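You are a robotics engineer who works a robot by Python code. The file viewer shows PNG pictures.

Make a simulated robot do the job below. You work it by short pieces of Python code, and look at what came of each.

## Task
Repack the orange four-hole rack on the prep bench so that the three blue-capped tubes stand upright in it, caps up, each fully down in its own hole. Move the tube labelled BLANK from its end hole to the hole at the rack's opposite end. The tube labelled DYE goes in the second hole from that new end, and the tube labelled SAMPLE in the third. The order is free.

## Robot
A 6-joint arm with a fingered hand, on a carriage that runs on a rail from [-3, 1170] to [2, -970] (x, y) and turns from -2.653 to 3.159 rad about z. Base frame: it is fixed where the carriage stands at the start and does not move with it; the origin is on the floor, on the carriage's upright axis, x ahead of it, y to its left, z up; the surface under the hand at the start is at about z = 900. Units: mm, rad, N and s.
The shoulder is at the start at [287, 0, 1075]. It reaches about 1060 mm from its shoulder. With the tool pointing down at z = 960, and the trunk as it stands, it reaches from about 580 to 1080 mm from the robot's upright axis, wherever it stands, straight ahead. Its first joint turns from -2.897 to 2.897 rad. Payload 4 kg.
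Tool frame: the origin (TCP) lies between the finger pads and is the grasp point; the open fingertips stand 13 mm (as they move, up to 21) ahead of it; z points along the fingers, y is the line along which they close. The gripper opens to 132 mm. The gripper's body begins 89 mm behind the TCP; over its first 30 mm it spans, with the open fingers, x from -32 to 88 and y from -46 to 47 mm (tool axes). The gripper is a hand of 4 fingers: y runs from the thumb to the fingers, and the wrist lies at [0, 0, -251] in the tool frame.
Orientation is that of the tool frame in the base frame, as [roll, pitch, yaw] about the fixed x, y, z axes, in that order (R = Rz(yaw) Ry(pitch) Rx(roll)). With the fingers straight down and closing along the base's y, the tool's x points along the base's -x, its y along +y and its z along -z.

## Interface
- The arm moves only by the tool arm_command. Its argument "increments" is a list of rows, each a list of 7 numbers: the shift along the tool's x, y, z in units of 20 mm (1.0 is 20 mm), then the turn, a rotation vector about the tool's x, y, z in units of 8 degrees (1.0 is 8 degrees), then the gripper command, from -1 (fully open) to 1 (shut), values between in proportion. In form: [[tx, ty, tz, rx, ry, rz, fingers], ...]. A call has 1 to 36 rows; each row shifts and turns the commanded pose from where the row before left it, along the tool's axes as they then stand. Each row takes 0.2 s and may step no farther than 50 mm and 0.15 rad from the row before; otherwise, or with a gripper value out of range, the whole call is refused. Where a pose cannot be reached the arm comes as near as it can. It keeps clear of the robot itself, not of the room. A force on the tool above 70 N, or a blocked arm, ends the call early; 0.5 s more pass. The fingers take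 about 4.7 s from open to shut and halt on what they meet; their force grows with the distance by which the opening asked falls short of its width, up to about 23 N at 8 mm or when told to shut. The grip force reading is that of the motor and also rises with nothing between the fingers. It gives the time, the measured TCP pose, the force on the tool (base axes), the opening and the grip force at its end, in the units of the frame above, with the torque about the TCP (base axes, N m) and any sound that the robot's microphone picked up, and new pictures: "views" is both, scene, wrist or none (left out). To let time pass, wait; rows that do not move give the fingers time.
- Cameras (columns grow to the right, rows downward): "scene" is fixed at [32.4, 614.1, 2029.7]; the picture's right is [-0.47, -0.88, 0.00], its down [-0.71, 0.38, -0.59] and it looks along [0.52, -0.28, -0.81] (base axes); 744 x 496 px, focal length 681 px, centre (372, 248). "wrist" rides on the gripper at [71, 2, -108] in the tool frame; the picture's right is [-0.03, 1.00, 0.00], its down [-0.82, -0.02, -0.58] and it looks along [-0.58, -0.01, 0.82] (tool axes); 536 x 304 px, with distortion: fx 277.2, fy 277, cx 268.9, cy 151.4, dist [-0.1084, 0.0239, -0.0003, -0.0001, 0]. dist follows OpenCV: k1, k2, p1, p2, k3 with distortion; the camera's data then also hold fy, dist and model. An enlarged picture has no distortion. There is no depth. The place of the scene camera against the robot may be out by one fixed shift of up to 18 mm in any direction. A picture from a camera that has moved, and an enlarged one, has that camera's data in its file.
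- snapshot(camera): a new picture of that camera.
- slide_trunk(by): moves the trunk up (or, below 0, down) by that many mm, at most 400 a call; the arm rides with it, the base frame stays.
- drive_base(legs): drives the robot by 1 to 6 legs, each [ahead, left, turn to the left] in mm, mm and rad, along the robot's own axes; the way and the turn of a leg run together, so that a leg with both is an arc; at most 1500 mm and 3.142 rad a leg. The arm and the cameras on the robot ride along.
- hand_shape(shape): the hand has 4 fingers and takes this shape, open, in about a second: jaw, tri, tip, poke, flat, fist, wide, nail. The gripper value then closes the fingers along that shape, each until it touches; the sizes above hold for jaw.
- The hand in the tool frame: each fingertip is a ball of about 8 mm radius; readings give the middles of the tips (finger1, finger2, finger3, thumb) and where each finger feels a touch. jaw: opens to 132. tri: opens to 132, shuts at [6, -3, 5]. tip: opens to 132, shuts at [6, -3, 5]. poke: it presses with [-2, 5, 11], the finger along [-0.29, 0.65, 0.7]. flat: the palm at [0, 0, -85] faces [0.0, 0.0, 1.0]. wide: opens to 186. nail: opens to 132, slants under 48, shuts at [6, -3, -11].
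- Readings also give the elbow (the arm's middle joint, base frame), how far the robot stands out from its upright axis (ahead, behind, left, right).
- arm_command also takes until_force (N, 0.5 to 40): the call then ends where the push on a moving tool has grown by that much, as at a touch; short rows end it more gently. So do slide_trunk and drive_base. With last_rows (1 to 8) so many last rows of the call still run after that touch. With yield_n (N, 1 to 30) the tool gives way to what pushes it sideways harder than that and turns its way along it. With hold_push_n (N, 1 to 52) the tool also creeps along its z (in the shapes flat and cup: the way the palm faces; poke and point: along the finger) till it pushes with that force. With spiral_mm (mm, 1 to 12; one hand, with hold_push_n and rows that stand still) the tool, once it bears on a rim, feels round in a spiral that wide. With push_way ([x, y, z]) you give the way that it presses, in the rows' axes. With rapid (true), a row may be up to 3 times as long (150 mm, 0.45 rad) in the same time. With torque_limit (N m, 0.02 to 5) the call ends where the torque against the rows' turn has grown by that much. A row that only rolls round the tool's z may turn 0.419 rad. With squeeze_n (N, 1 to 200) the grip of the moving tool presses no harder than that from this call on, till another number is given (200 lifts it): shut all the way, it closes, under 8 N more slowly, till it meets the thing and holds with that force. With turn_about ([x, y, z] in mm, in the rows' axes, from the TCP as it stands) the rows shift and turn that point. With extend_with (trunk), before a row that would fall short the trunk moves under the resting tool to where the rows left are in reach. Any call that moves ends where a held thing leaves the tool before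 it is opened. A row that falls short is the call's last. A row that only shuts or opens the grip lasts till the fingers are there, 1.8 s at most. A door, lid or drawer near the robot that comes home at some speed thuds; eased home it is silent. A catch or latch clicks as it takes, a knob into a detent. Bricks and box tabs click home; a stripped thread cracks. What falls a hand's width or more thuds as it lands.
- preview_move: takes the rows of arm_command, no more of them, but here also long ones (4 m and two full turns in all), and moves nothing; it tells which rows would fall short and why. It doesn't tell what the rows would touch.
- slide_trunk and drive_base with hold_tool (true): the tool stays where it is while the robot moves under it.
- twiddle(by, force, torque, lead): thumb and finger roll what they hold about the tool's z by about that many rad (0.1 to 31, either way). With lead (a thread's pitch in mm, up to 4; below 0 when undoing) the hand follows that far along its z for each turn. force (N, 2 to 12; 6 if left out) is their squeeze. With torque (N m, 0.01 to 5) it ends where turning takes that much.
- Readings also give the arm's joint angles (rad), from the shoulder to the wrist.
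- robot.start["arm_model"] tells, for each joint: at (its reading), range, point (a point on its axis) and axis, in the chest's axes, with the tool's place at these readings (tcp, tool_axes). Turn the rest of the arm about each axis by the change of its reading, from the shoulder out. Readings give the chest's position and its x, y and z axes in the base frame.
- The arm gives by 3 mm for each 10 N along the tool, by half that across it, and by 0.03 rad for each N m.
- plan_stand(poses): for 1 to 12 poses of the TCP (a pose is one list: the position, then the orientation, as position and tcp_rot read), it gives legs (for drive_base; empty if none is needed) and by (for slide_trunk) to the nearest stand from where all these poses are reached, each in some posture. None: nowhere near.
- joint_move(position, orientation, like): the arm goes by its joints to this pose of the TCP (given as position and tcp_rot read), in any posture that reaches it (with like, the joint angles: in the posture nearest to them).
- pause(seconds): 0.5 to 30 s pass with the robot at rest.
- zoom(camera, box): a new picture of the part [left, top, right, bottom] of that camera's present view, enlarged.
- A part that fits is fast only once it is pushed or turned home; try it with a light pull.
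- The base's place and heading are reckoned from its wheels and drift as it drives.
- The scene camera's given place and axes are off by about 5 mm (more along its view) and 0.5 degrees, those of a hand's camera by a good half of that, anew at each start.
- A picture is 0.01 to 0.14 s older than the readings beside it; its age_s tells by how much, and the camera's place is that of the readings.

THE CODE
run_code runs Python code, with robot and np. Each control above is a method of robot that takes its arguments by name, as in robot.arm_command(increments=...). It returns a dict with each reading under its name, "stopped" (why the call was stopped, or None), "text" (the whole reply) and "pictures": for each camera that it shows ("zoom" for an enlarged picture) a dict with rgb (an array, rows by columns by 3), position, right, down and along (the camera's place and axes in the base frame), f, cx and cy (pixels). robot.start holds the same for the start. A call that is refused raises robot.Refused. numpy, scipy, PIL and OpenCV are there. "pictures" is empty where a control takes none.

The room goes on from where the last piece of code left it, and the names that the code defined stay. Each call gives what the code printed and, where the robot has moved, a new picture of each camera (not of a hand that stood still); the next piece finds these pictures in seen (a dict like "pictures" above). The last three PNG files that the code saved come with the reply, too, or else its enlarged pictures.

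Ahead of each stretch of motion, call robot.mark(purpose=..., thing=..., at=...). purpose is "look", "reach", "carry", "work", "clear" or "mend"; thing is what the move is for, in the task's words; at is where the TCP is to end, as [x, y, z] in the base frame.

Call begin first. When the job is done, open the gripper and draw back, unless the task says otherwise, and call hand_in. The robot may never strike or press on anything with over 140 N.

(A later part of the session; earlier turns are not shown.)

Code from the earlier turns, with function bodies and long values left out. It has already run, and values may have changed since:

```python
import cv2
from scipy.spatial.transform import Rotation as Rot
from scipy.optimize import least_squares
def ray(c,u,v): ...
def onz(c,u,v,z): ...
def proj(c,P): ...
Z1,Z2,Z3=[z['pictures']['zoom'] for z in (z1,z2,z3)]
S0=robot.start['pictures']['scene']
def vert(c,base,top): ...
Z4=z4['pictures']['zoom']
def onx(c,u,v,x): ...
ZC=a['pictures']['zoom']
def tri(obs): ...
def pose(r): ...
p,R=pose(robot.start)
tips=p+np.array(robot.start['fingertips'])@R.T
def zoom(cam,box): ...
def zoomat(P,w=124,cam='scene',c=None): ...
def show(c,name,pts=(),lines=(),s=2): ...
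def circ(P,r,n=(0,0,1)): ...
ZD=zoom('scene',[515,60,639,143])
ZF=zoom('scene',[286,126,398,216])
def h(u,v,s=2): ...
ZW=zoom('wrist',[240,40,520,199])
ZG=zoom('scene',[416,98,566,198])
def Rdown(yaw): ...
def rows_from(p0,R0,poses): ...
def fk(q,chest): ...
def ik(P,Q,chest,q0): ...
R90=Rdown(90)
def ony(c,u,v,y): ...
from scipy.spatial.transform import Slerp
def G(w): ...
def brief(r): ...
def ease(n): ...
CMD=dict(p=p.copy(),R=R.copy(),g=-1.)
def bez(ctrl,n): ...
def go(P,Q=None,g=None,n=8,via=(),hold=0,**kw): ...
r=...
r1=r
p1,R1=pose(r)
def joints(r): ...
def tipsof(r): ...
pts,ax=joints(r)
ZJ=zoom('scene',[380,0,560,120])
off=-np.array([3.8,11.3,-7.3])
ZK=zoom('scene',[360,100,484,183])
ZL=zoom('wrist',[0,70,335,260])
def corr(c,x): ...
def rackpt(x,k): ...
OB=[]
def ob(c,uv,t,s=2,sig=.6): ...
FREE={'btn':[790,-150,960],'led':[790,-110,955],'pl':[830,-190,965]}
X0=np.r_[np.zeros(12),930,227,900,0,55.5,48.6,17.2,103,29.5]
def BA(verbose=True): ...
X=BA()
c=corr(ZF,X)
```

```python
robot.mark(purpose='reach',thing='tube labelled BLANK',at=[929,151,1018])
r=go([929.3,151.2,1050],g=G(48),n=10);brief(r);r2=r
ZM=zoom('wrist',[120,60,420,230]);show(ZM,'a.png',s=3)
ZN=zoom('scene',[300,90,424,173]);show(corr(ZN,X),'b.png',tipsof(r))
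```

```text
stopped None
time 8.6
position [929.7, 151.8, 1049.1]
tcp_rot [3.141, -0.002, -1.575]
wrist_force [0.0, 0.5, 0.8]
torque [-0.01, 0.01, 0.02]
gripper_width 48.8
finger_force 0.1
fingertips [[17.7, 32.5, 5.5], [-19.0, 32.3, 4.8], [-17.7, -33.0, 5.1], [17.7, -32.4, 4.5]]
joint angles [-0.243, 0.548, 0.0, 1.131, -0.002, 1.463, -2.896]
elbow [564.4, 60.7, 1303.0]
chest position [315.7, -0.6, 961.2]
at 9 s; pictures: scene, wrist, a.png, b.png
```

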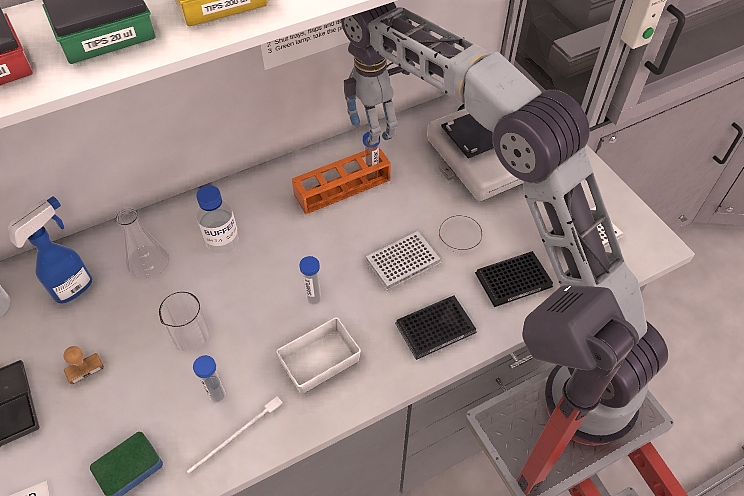

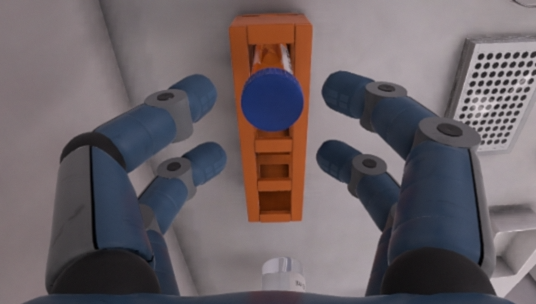

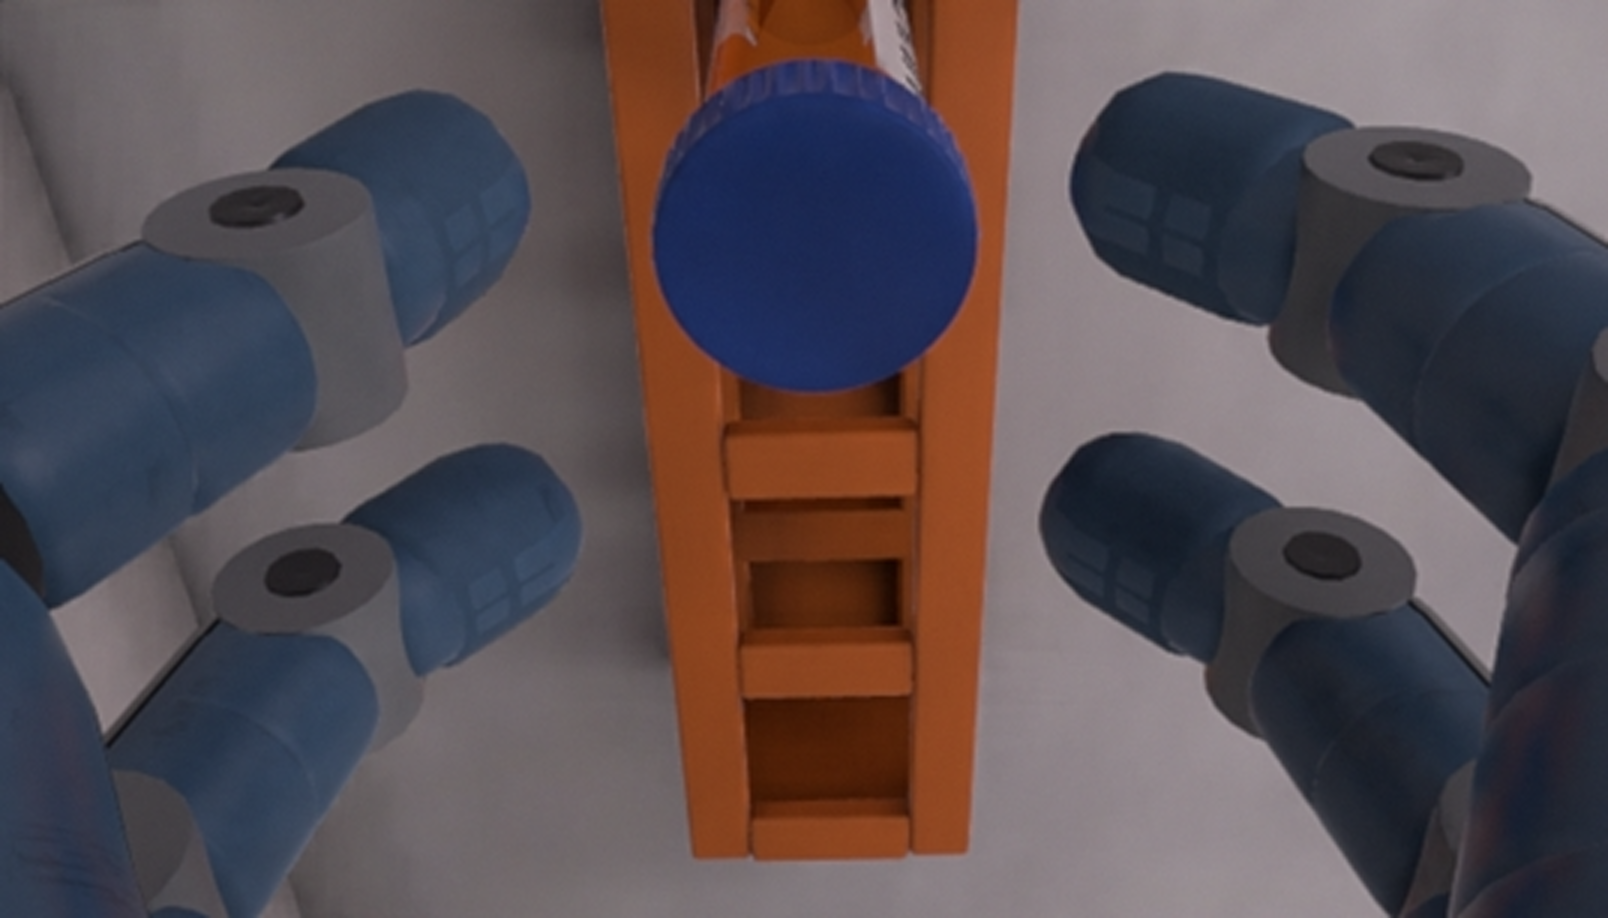

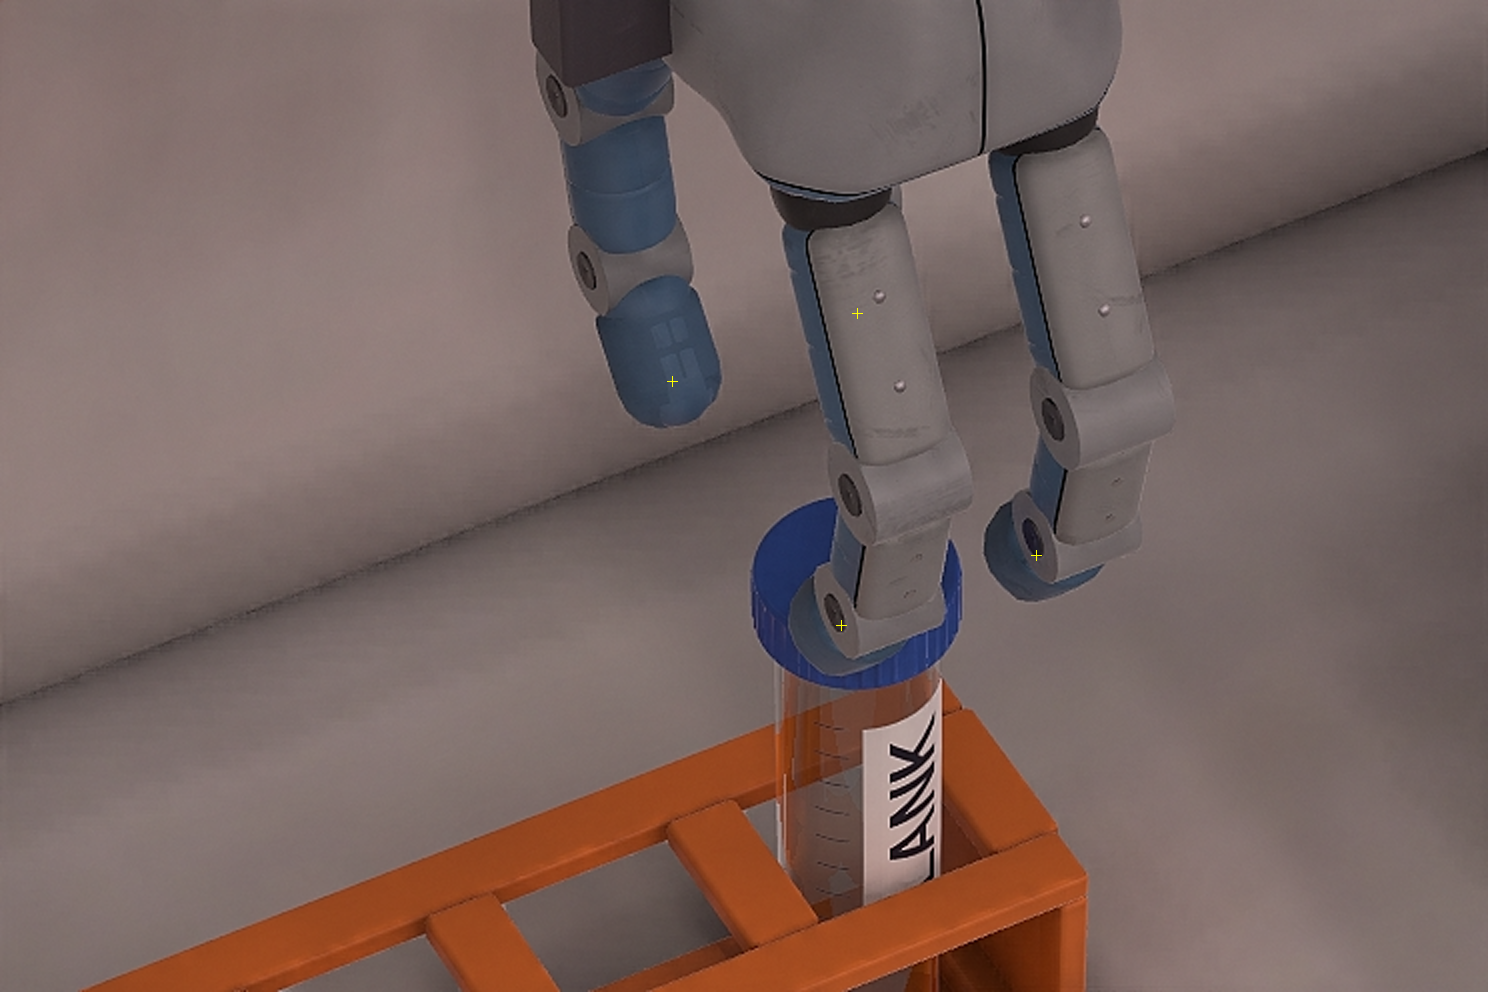

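```python
for q,k in [((969,853),('o',-1,1,1)),((693,858),('o',1,1,1)),((752,815),('h',1,1,1)),((909,812),('h',1,-1,1)),((743,697),('h',1,1,-1)),((912,694),('h',1,-1,-1)),((739,642),('h',2,1,1)),((913,639),('h',2,-1,1)),((729,499),('h',2,1,-1)),((917,494),('h',2,-1,-1)),((724,432),('h',3,1,1)),((919,427),('h',3,-1,1))]: ob(ZM,q,k,3,.5)
ZO=zoom('wrist',[180,0,360,102])
X=BA()
for i in range(1,5): print(i,rackpt(X,('h',i,0,0)))
def capmask(c,seed):
    im=c['rgb'].astype(float);m=((im[...,2]-im[...,1])>0.30*im[...,2])&((im[...,2]-im[...,0])>0.25*im[...,2])&(im[...,2]>35)
    m=cv2.morphologyEx(m.astype(np.uint8),cv2.MORPH_CLOSE,np.ones((5,5),np.uint8))
    cs,_=cv2.findContours(m,cv2.RETR_EXTERNAL,cv2.CHAIN_APPROX_NONE)
    cs=[k for k in cs if len(k)>60]
    k=max(cs,key=lambda k:cv2.pointPolygonTest(k,(float(seed[0]),float(seed[1])),True));return k[:,0].astype(float)
from scipy.spatial import ConvexHull
def capfit(cams,P0,rad=None,hh=None):
    cams=[corr(c,X) for c in cams];cs=[capmask(c,proj(c,P0)[0])[::2] for c in cams]
    def res(x):
        out=[]
        for c,k in zip(cams,cs):
            q=proj(c,np.r_[circ(x[:3],rad or x[3]),circ(x[:3]-[0,0,hh or x[4]],rad or x[3])]);E=ConvexHull(q).equations
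            out.append(((k@E[:,:2].T+E[:,2]).max(1)+.5)*np.dot(x[:3]-c['position'],c['along'])/c['f'])
        return np.concatenate(out)
    s=least_squares(res,np.r_[P0,18,12],loss='cauchy',f_scale=.4,diff_step=1e-5);return s.x,np.median(np.abs(s.fun))
cf=capfit([ZF,ZM],np.array([929,151,1020.]));print(cf)
def racklines(X):
    return [np.array([rackpt(X,('h',i,a,b)) for a,b in [(1,1),(1,-1),(-1,-1),(-1,1),(1,1)]]) for i in range(1,5)]+[np.array([rackpt(X,('o',a,b,z)) for a,b in [(1,1),(1,-1),(-1,-1),(-1,1),(1,1)]]) for z in (0,1)]
c=corr(ZM,X);show(c,'a.png',tipsof(r),racklines(X)+[circ(cf[0][:3],cf[0][3])]+[circ(T,8,T-c['position']) for T in tipsof(r)],s=3)
show(corr(ZO,X),'b.png',(),racklines(X),s=3)
```

```text
scene [-5.18  0.95 11.19 -0.15 -0.21  0.04] wrist [-0.44  3.07 -1.99  0.05 -0.1  -0.24]
rack [928.67 222.36 901.39   0.01  54.75  47.94  16.84 101.51  29.45] sd [1.22 0.99 1.74 0.19]
rms 0.5910129562559768 max 1.8624220018860476 13
1 [928.66 294.27 956.14]
2 [928.67 246.33 956.14]
3 [928.68 198.39 956.14]
4 [928.68 150.45 956.14]
(array([ 929.  ,  151.55, 1020.39,   17.51,   11.38]), np.float64(0.14457827042881308))
at 9 s; pictures: a.png, b.png
```

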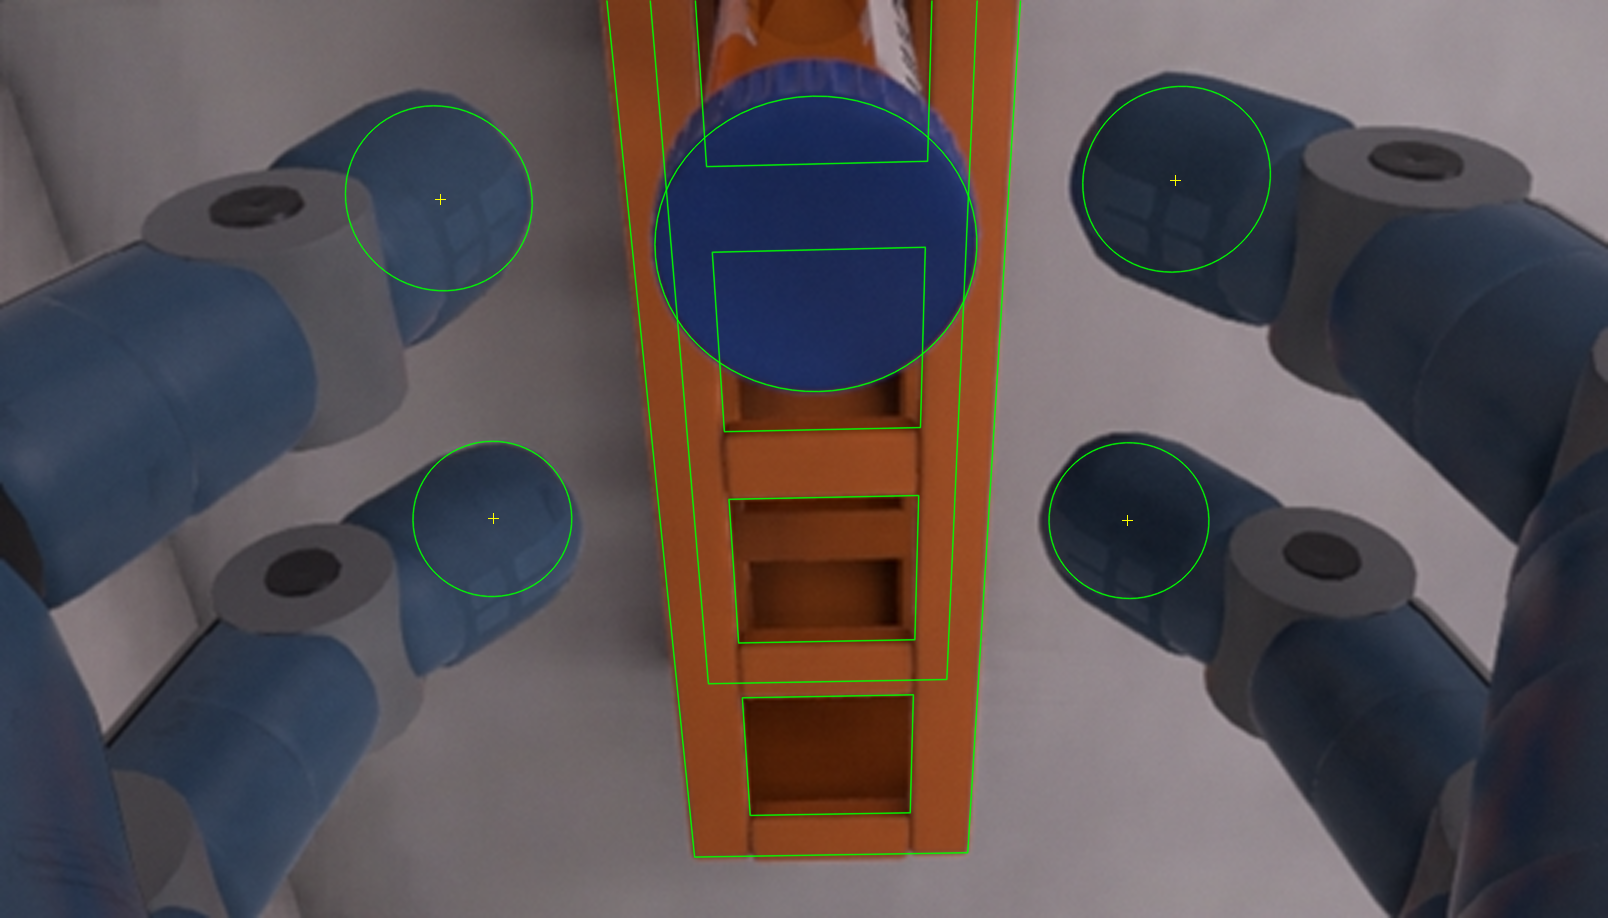

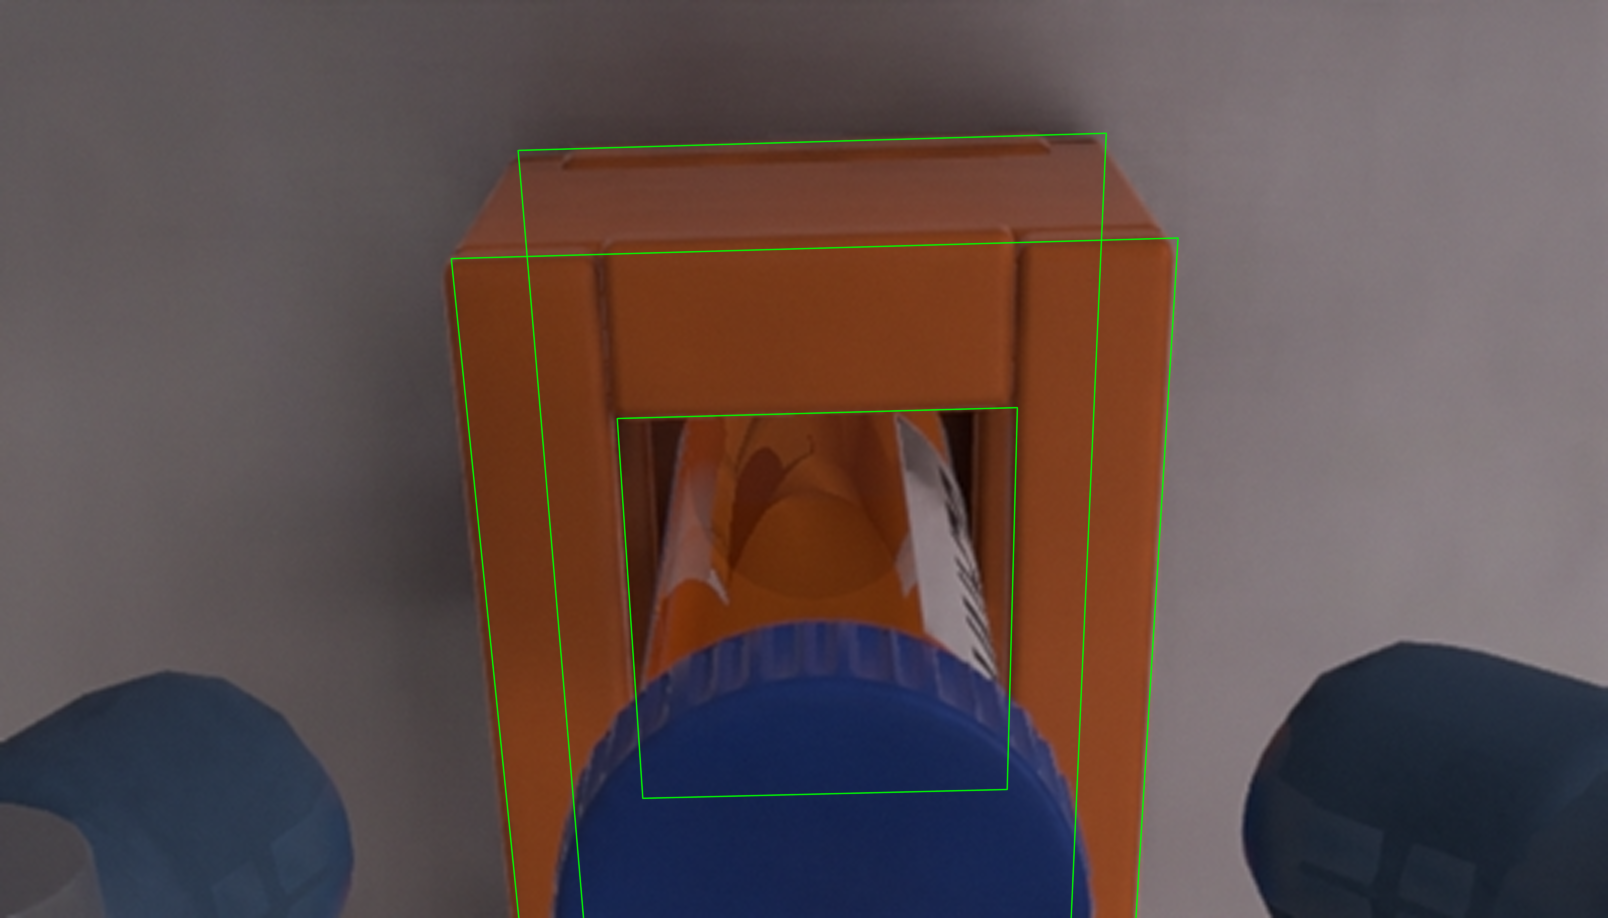

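```python
robot.mark(purpose='reach',thing='tube labelled BLANK',at=[929,151.5,1019])
r=go([928.8,151.0,1019.8],g=G(36),n=6);brief(r)
if not r['stopped']:
    r=go(CMD['p'],g=G(13),n=4,hold=2,squeeze_n=10);print(r['text'])
ZP=zoom('wrist',[150,30,390,200]);show(ZP,'a.png',s=3)
ZN=zoom('scene',[310,105,434,188]);show(corr(ZN,X),'b.png',tipsof(r))
```

```text
stopped None
time 10.2
position [929.8, 151.7, 1019.8]
tcp_rot [-3.141, -0.002, -1.575]
wrist_force [0.1, 0.3, 0.0]
torque [0.01, 0.01, -0.02]
gripper_width 34.9
finger_force 0.1
fingertips [[17.9, 25.5, 5.0], [-18.1, 27.2, 5.3], [-18.2, -25.9, 4.5], [17.7, -25.7, 6.4]]
joint angles [-0.244, 0.55, 0.0, 1.21, -0.002, 1.384, -2.894]
elbow [561.7, 60.9, 1301.8]
chest position [315.7, -0.6, 961.2]
time: 12.2
position: [929.8, 151.7, 1020.0]
tcp_rot: [-3.141, -0.002, -1.575]
wrist_force: [0.8, 1.0, -0.6]
mean force: [0.04, -0.19, 0.03]
torque: [0.0, -0.02, -0.01]
gripper_width: 21.0
finger_force: 9.9
shape: jaw
fingertips: [[18.3, 14.2, 3.0], [-18.1, 12.6, 3.4], [-17.9, -13.9, 3.4], [19.1, -15.5, 3.0]]
touch: [[13.7, 11.0, 2.3], [-13.8, 10.1, 2.3], [-14.0, -10.7, 1.0], [14.5, -10.7, 2.8]]
joint angles: [-0.244, 0.55, 0.0, 1.21, -0.002, 1.384, -2.894]
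elbow: [561.7, 60.9, 1301.8]
joints allow a turn about the tool's z of: [5.76, 0.0]
trunk travel left (down, up): [-276.0, 352.0]
robot x, y, heading: [-0.4, 0.2, 0.002]
stands out: [989.0, 300.0, 1400.0, 1200.0]
chest position: [315.7, -0.6, 961.2]
chest axes: [[1.0, 0.0, 0.0], [0.0, 1.0, 0.0], [0.0, 0.0, 1.0]]
at 12 s; pictures: scene, wrist, a.png, b.png
```

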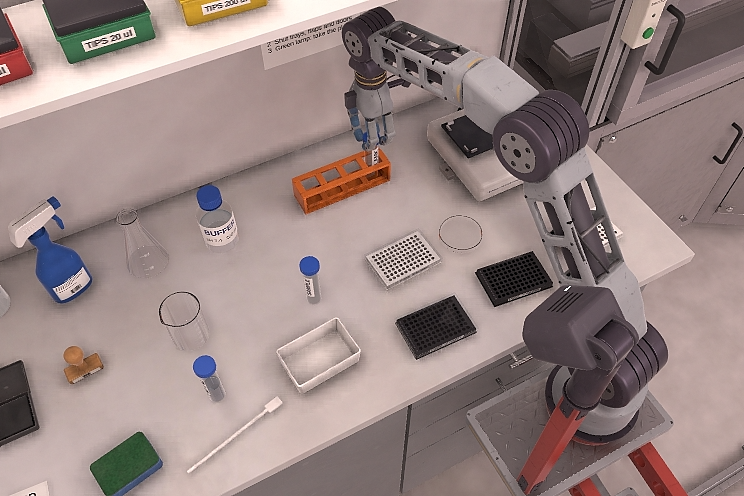

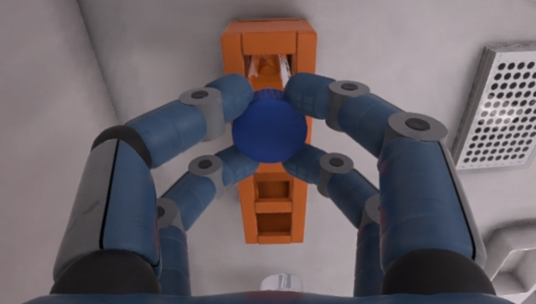

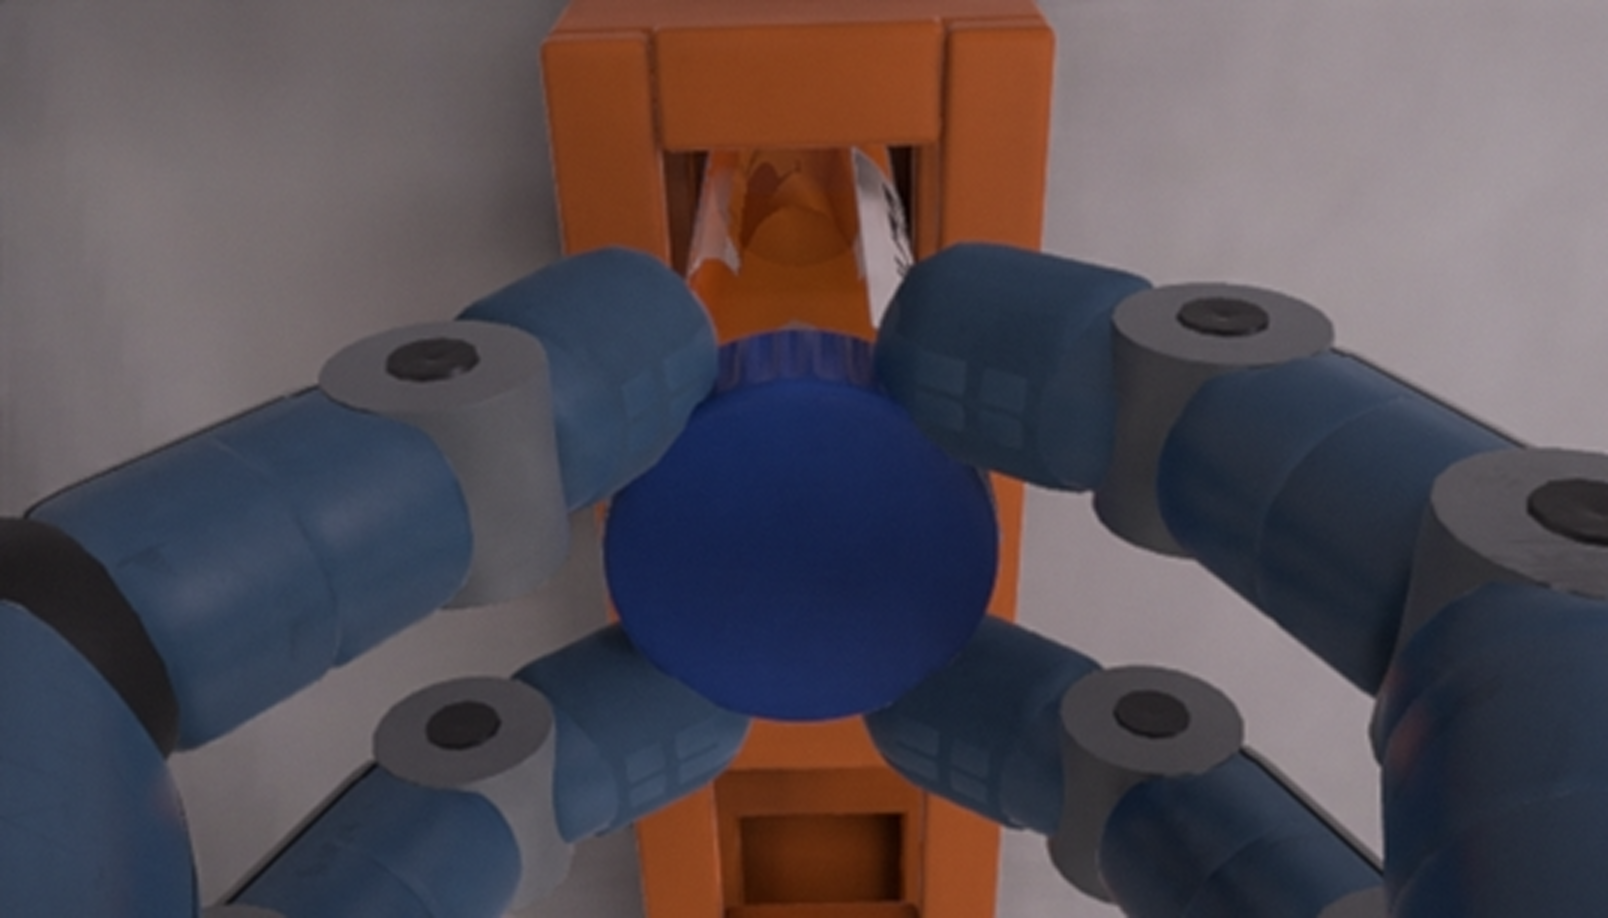

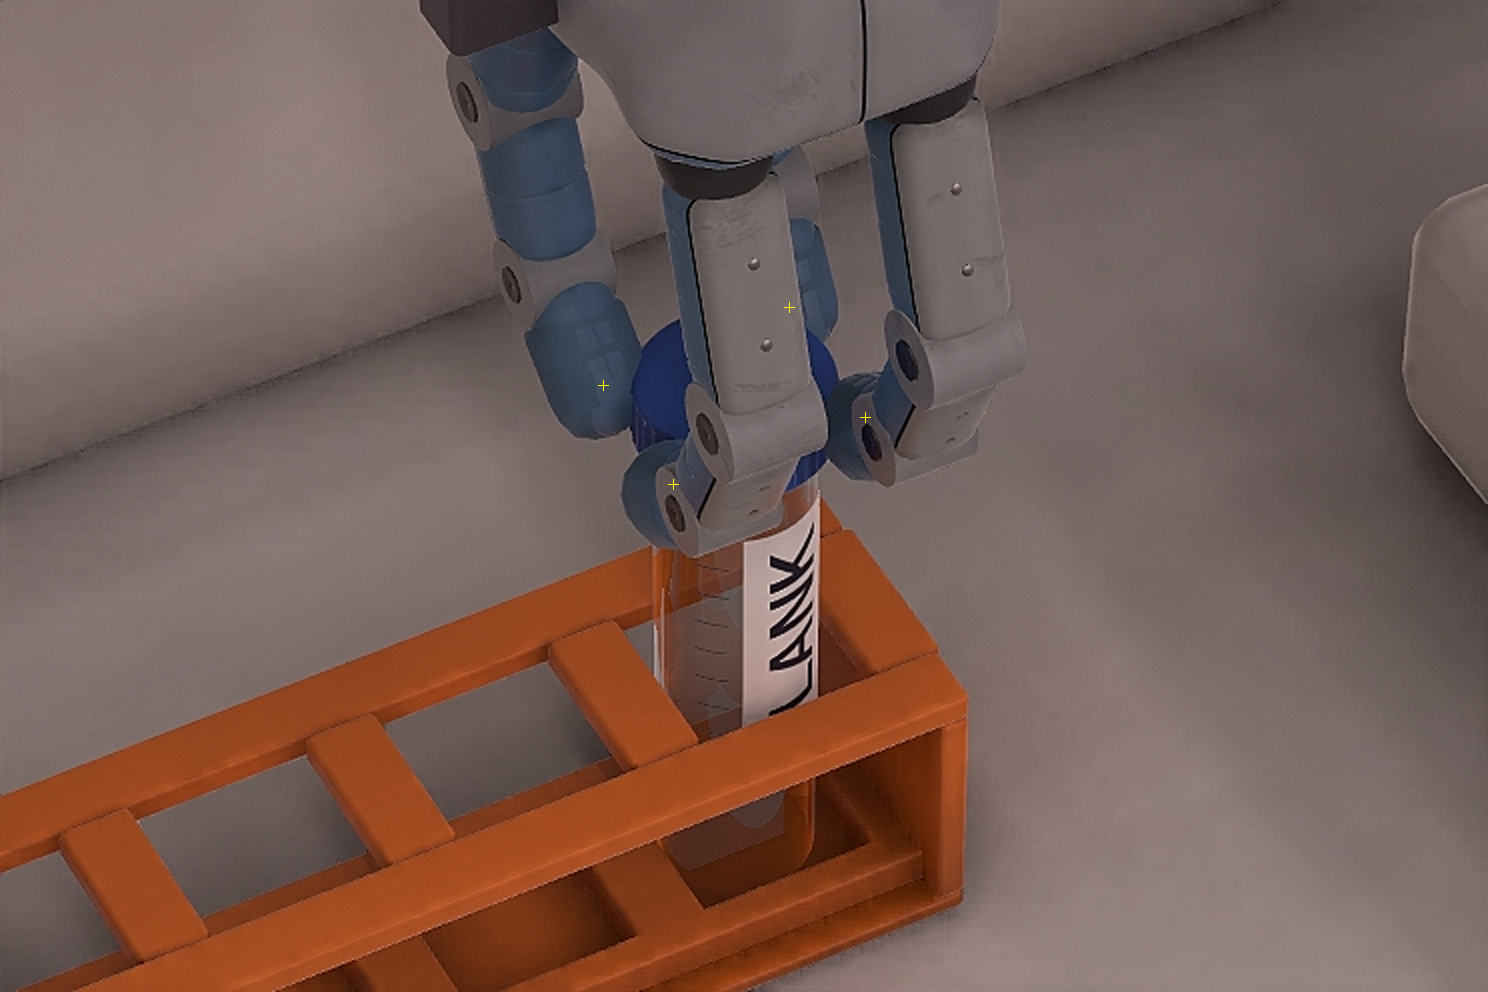

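```python
rg=r
c=corr(Z1,X);xw=np.mean([onz(c,0,204,X[14])[0],onz(c,540,2,X[14])[0]]);c=corr(ZC,X);zt=np.mean([onx(c,18,76,xw)[2],onx(c,290,1,xw)[2]])
c=corr(Z4,X);xe=onz(c,0,190,zt)[0];print('wall',xw,'shelf top',zt,'edge',xe,'under',onx(c,0,238,xe))
def topfit(c,uvs,P0,rad=17.5,s=3):
    c=corr(c,X)
    f=lambda x:[np.linalg.norm(onz(c,*h(*q,s),x[2])[:2]-x[:2])-rad for q in uvs]
    return least_squares(f,P0).x
print(topfit(ZP,[(605,545),(998,540),(802,720),(800,378),(660,675),(945,668)],[929,151,1020]))
print(topfit(ZM,[(654,243),(977,240),(815,391),(815,95)],[929,151,1020]))
```

```text
wall 1079.0406638362342 shelf top 1407.9542117501287 edge 842.0746180836953 under [ 842.07  409.62 1391.11]
[ 930.34  150.14 1023.18]
[ 928.99  151.3  1020.82]
at 12 s; pictures: none, as the robot has not moved
```

```python
def path(P,g=None,Q=None,**kw):
    Q=CMD['R'] if Q is None else Q
    gs=np.broadcast_to(CMD['g'] if g is None else g,len(P))
    sl=Slerp([0,1],Rot.from_matrix([CMD['R'],Q]))
    r=robot.arm_command(increments=rows_from(CMD['p'],CMD['R'],[(a,sl((i+1)/len(P)).as_matrix(),b) for i,(a,b) in enumerate(zip(P,gs))]),**kw)
    if r['stopped']: CMD['p'],CMD['R']=pose(r);CMD['g']=float(gs[-1])
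    else: CMD.update(p=np.array(P[-1],float),R=Q,g=float(gs[-1]))
    return r
robot.mark(purpose='carry',thing='tube labelled BLANK',at=[929,294.5,1019])
a=CMD['p'].copy()
P=[a+[0,0,z] for z in (3,8,15,23,32,41,49,56)]
P+=list(bez([P[-1],a+[0,0,64],a+[0,25,63],[928.4,260,1082],[928.4,294.4,1080]],11))
print(np.array(P))
r=path(P);print(r['text'])
ZP=zoom('wrist',[150,0,390,170]);show(corr(ZP,X),'a.png',(),racklines(X)[:2],s=3)
ZN=zoom('scene',[255,115,379,215]);show(corr(ZN,X),'b.png')
```

```text
[[ 928.8   151.   1022.8 ]
 [ 928.8   151.   1027.8 ]
 [ 928.8   151.   1034.8 ]
 [ 928.8   151.   1042.8 ]
 [ 928.8   151.   1051.8 ]
 [ 928.8   151.   1060.8 ]
 [ 928.8   151.   1068.8 ]
 [ 928.8   151.   1075.8 ]
 [ 928.79  155.88 1079.85]
 [ 928.77  166.42 1081.4 ]
 [ 928.73  180.06 1082.04]
 [ 928.68  195.85 1082.24]
 [ 928.62  212.92 1082.17]
 [ 928.56  230.41 1081.93]
 [ 928.51  247.48 1081.6 ]
 [ 928.46  263.26 1081.2 ]
 [ 928.42  276.91 1080.77]
 [ 928.4   287.58 1080.35]
 [ 928.4   294.4  1080.  ]]
time: 16.5
position: [929.7, 295.9, 1081.0]
tcp_rot: [-3.141, -0.002, -1.575]
wrist_force: [-0.4, -0.4, -0.2]
torque: [0.04, -0.01, -0.03]
gripper_width: 21.0
finger_force: 9.8
shape: jaw
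fingertips: [[18.3, 14.2, 3.0], [-18.1, 12.6, 3.4], [-17.9, -13.9, 3.4], [19.1, -15.5, 3.0]]
touch: [[14.0, 11.4, 2.9], [-14.0, 10.3, 1.5], [-13.9, -10.1, 2.3], [13.9, -10.8, 3.6]]
joint angles: [-0.449, 0.73, 0.0, 0.73, -0.002, 1.682, -2.69]
elbow: [594.4, 134.6, 1250.3]
joints allow a turn about the tool's z of: [5.585, -0.175]
trunk travel left (down, up): [-276.0, 352.0]
robot x, y, heading: [-0.4, 0.2, 0.002]
stands out: [990.0, 300.0, 1400.0, 1200.0]
chest position: [315.7, -0.6, 961.2]
chest axes: [[1.0, 0.0, 0.0], [0.0, 1.0, 0.0], [0.0, 0.0, 1.0]]
at 17 s; pictures: scene, wrist, a.png, b.png
```

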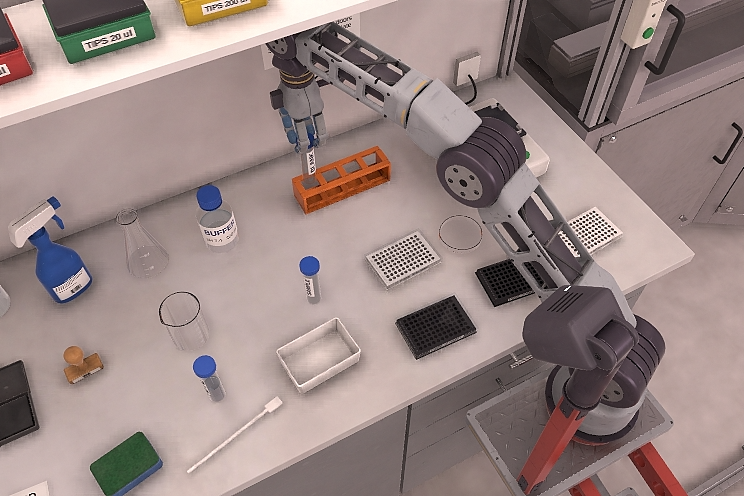

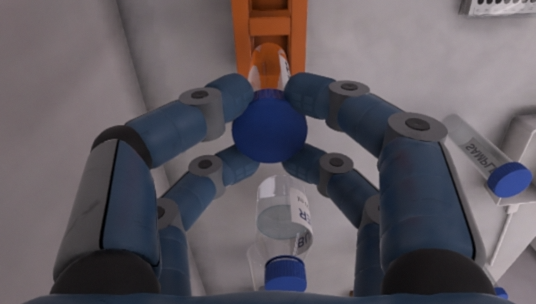

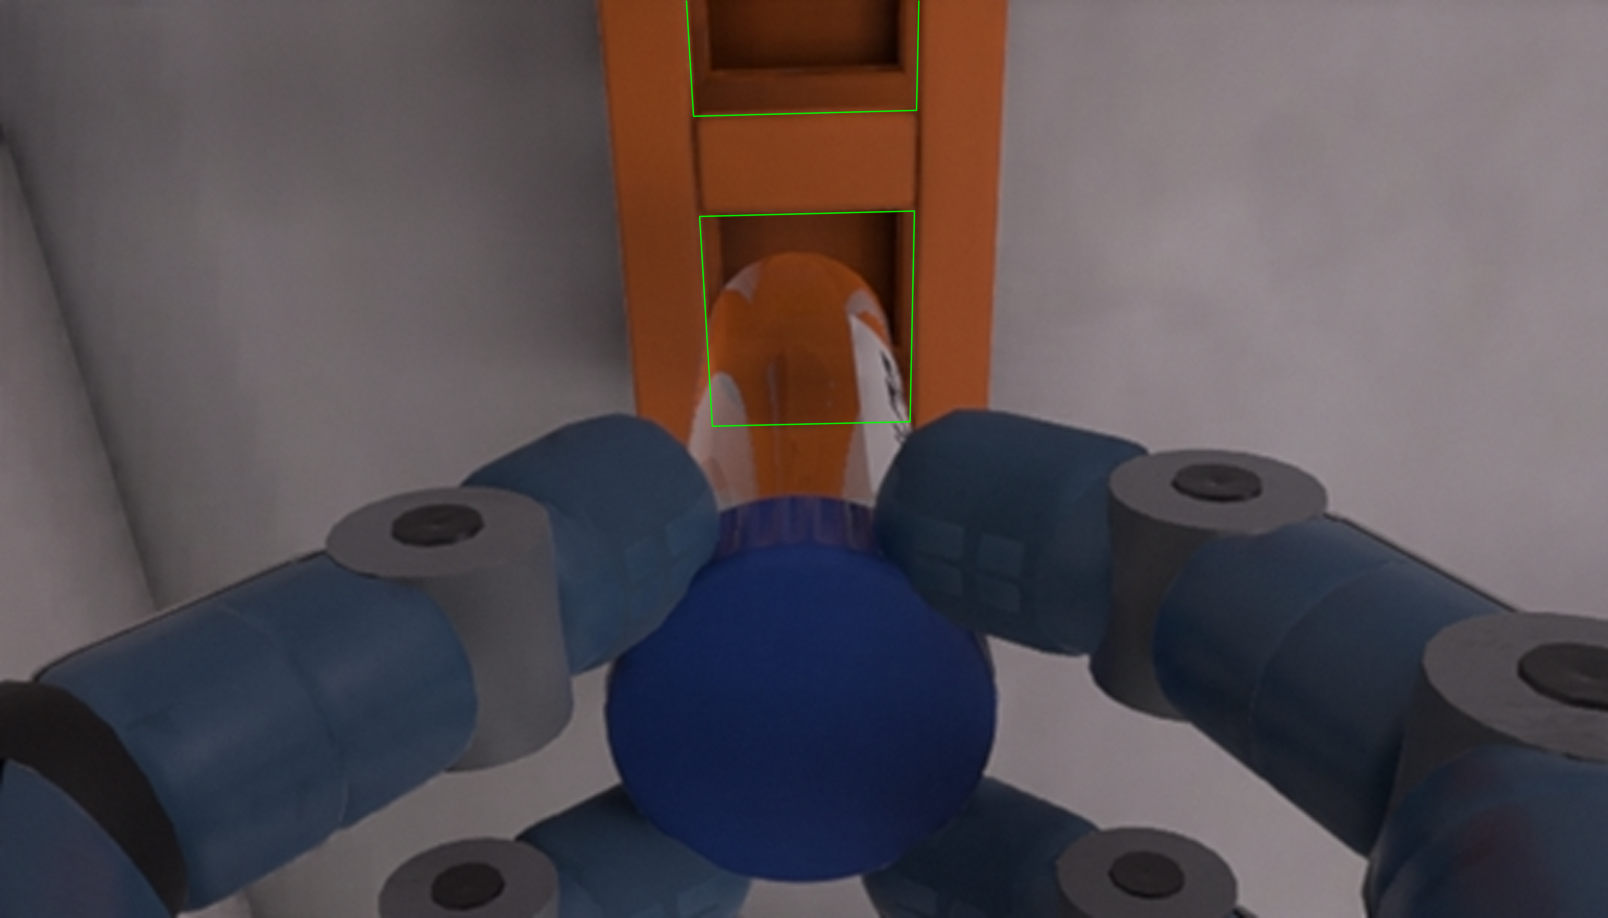

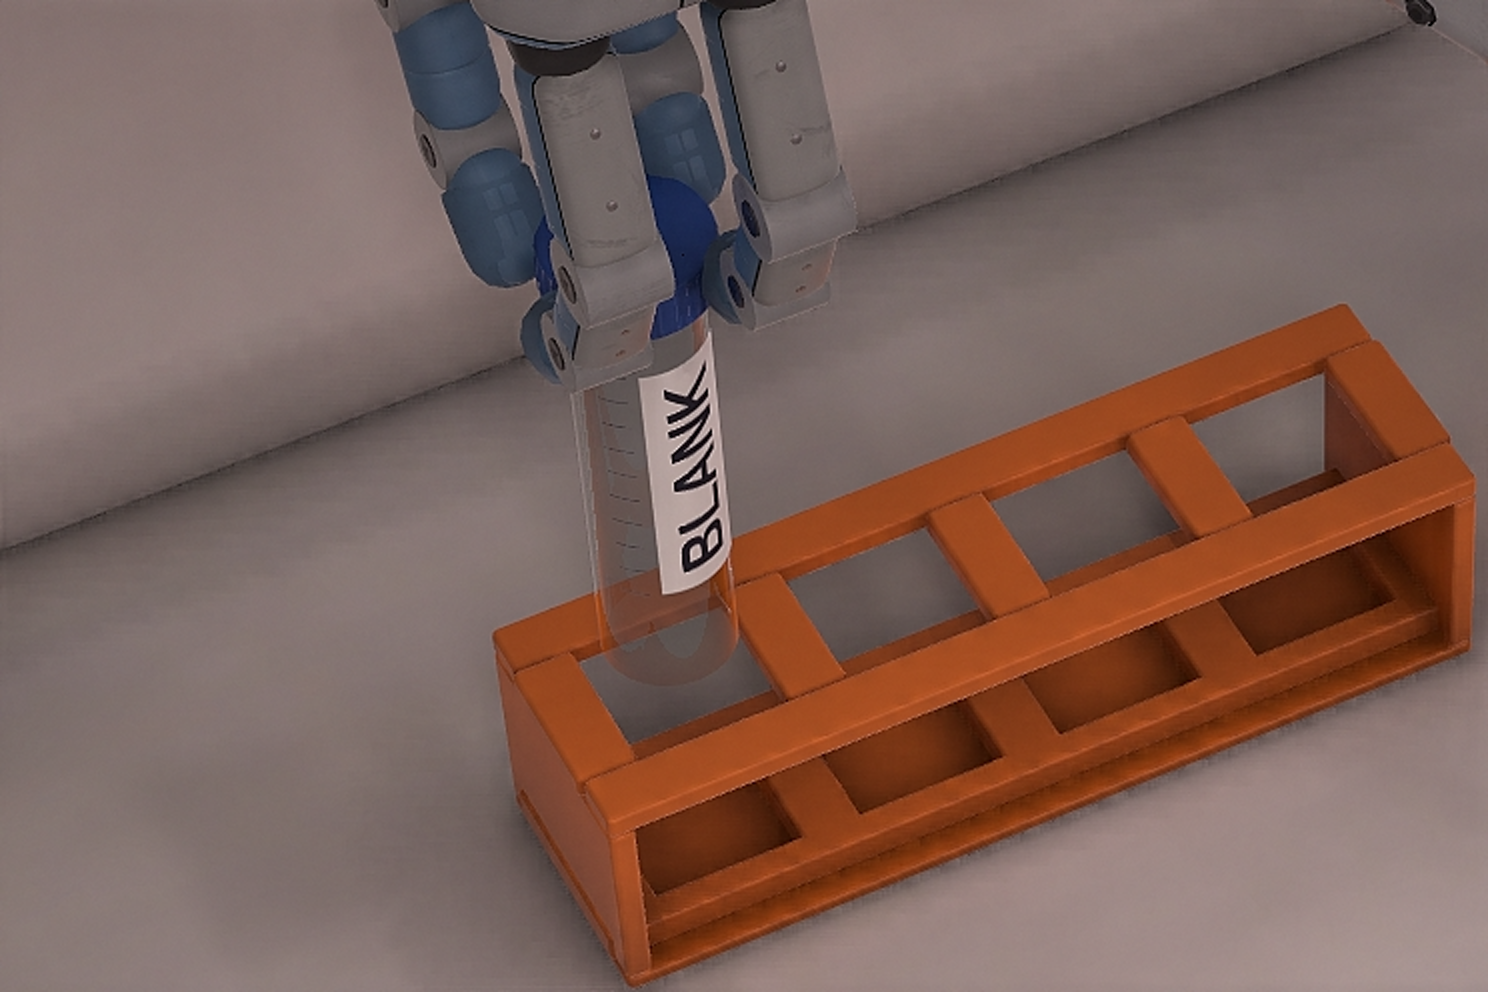

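```python
def botfit(obs,P0,rad=14.2):
    def f(x):
        return [np.linalg.norm(onz(corr(c,X),*h(*q,s),x[2])[:2]-x[:2])-x[3] for c,s,qs in obs for q in qs]+[(x[3]-rad)*.5]
    s=least_squares(f,np.r_[P0,rad]);return s.x,s.fun
print(botfit([(ZP,3,[(798,252),(740,272),(712,318),(858,274),(886,320)]),(ZN,2,[(604,638),(625,673),(668,686),(715,671),(739,630)])],[929,295,966]))
ZS=zoom('wrist',[436,110,536,210])
c=corr(Z2,X);print(onz(c,397,362,X[14]),onz(c,369,150,X[14]+116))
c=corr(Z3,X);print(onz(c,418,339,X[14]),onz(c,336,158,X[14]+116))
print(capfit([Z2,ZS],onz(corr(Z2,X),369,150,X[14]+116)))
```

```text
(array([930.28, 294.49, 967.4 ,  14.07]), array([-0.09,  0.13,  0.  ,  0.04,  0.1 , -0.06, -0.08,  0.17, -0.15, -0.09, -0.07]))
[703.65 395.48 901.39] [ 703.55  395.19 1017.39]
[603.54 629.02 901.39] [ 602.82  628.95 1017.39]
(array([ 704.53,  394.73, 1016.04,   17.64,   11.49]), np.float64(0.35849238058982863))
at 17 s; pictures: 041_zoom.png
```

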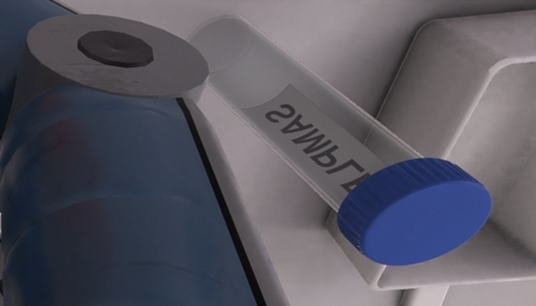

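```python
a=CMD['p']+[-1.6,-0.4,0]
P=[a-[0,0,z] for z in (2,6,11,16,21,26,31,36,41,46,51,55,58,60,61.5,63,64,65,66)]
r=path(P,until_force=3);print(r['text'])
ZP=zoom('wrist',[150,0,390,170]);show(corr(ZP,X),'a.png',(),racklines(X)[:2],s=2)
ZN=zoom('scene',[265,120,399,220]);show(corr(ZN,X),'b.png',(),[circ([928.7,294.3,904.4],14.2)]+racklines(X)[1:4])
```

```text
time: 20.9
position: [927.9, 293.8, 1018.0]
tcp_rot: [-3.141, -0.002, -1.575]
wrist_force: [-0.7, -0.4, 1.6]
torque: [-0.03, 0.01, 0.0]
gripper_width: 19.9
finger_force: 10.0
shape: jaw
fingertips: [[18.0, 13.9, 4.5], [-18.1, 12.6, 3.4], [-17.9, -13.9, 3.4], [18.5, -15.2, 4.2]]
touch: [[14.9, 10.3, 3.1], [-13.8, 9.2, 3.4], [-13.9, -10.1, 3.8], [13.4, -12.1, 3.7]]
joint angles: [-0.449, 0.691, 0.0, 0.967, -0.002, 1.484, -2.69]
elbow: [586.1, 128.8, 1263.6]
joints allow a turn about the tool's z of: [5.585, -0.175]
trunk travel left (down, up): [-276.0, 352.0]
robot x, y, heading: [-0.4, 0.2, 0.002]
stands out: [987.0, 300.0, 1400.0, 1200.0]
chest position: [315.7, -0.6, 961.2]
chest axes: [[1.0, 0.0, 0.0], [0.0, 1.0, 0.0], [0.0, 0.0, 1.0]]
stopped in row 19: the force on the tool changed by as much as was asked; the commanded pose now lies on the row's line, as far along as the tool got
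at 21 s; pictures: scene, wrist, a.png, b.png
```

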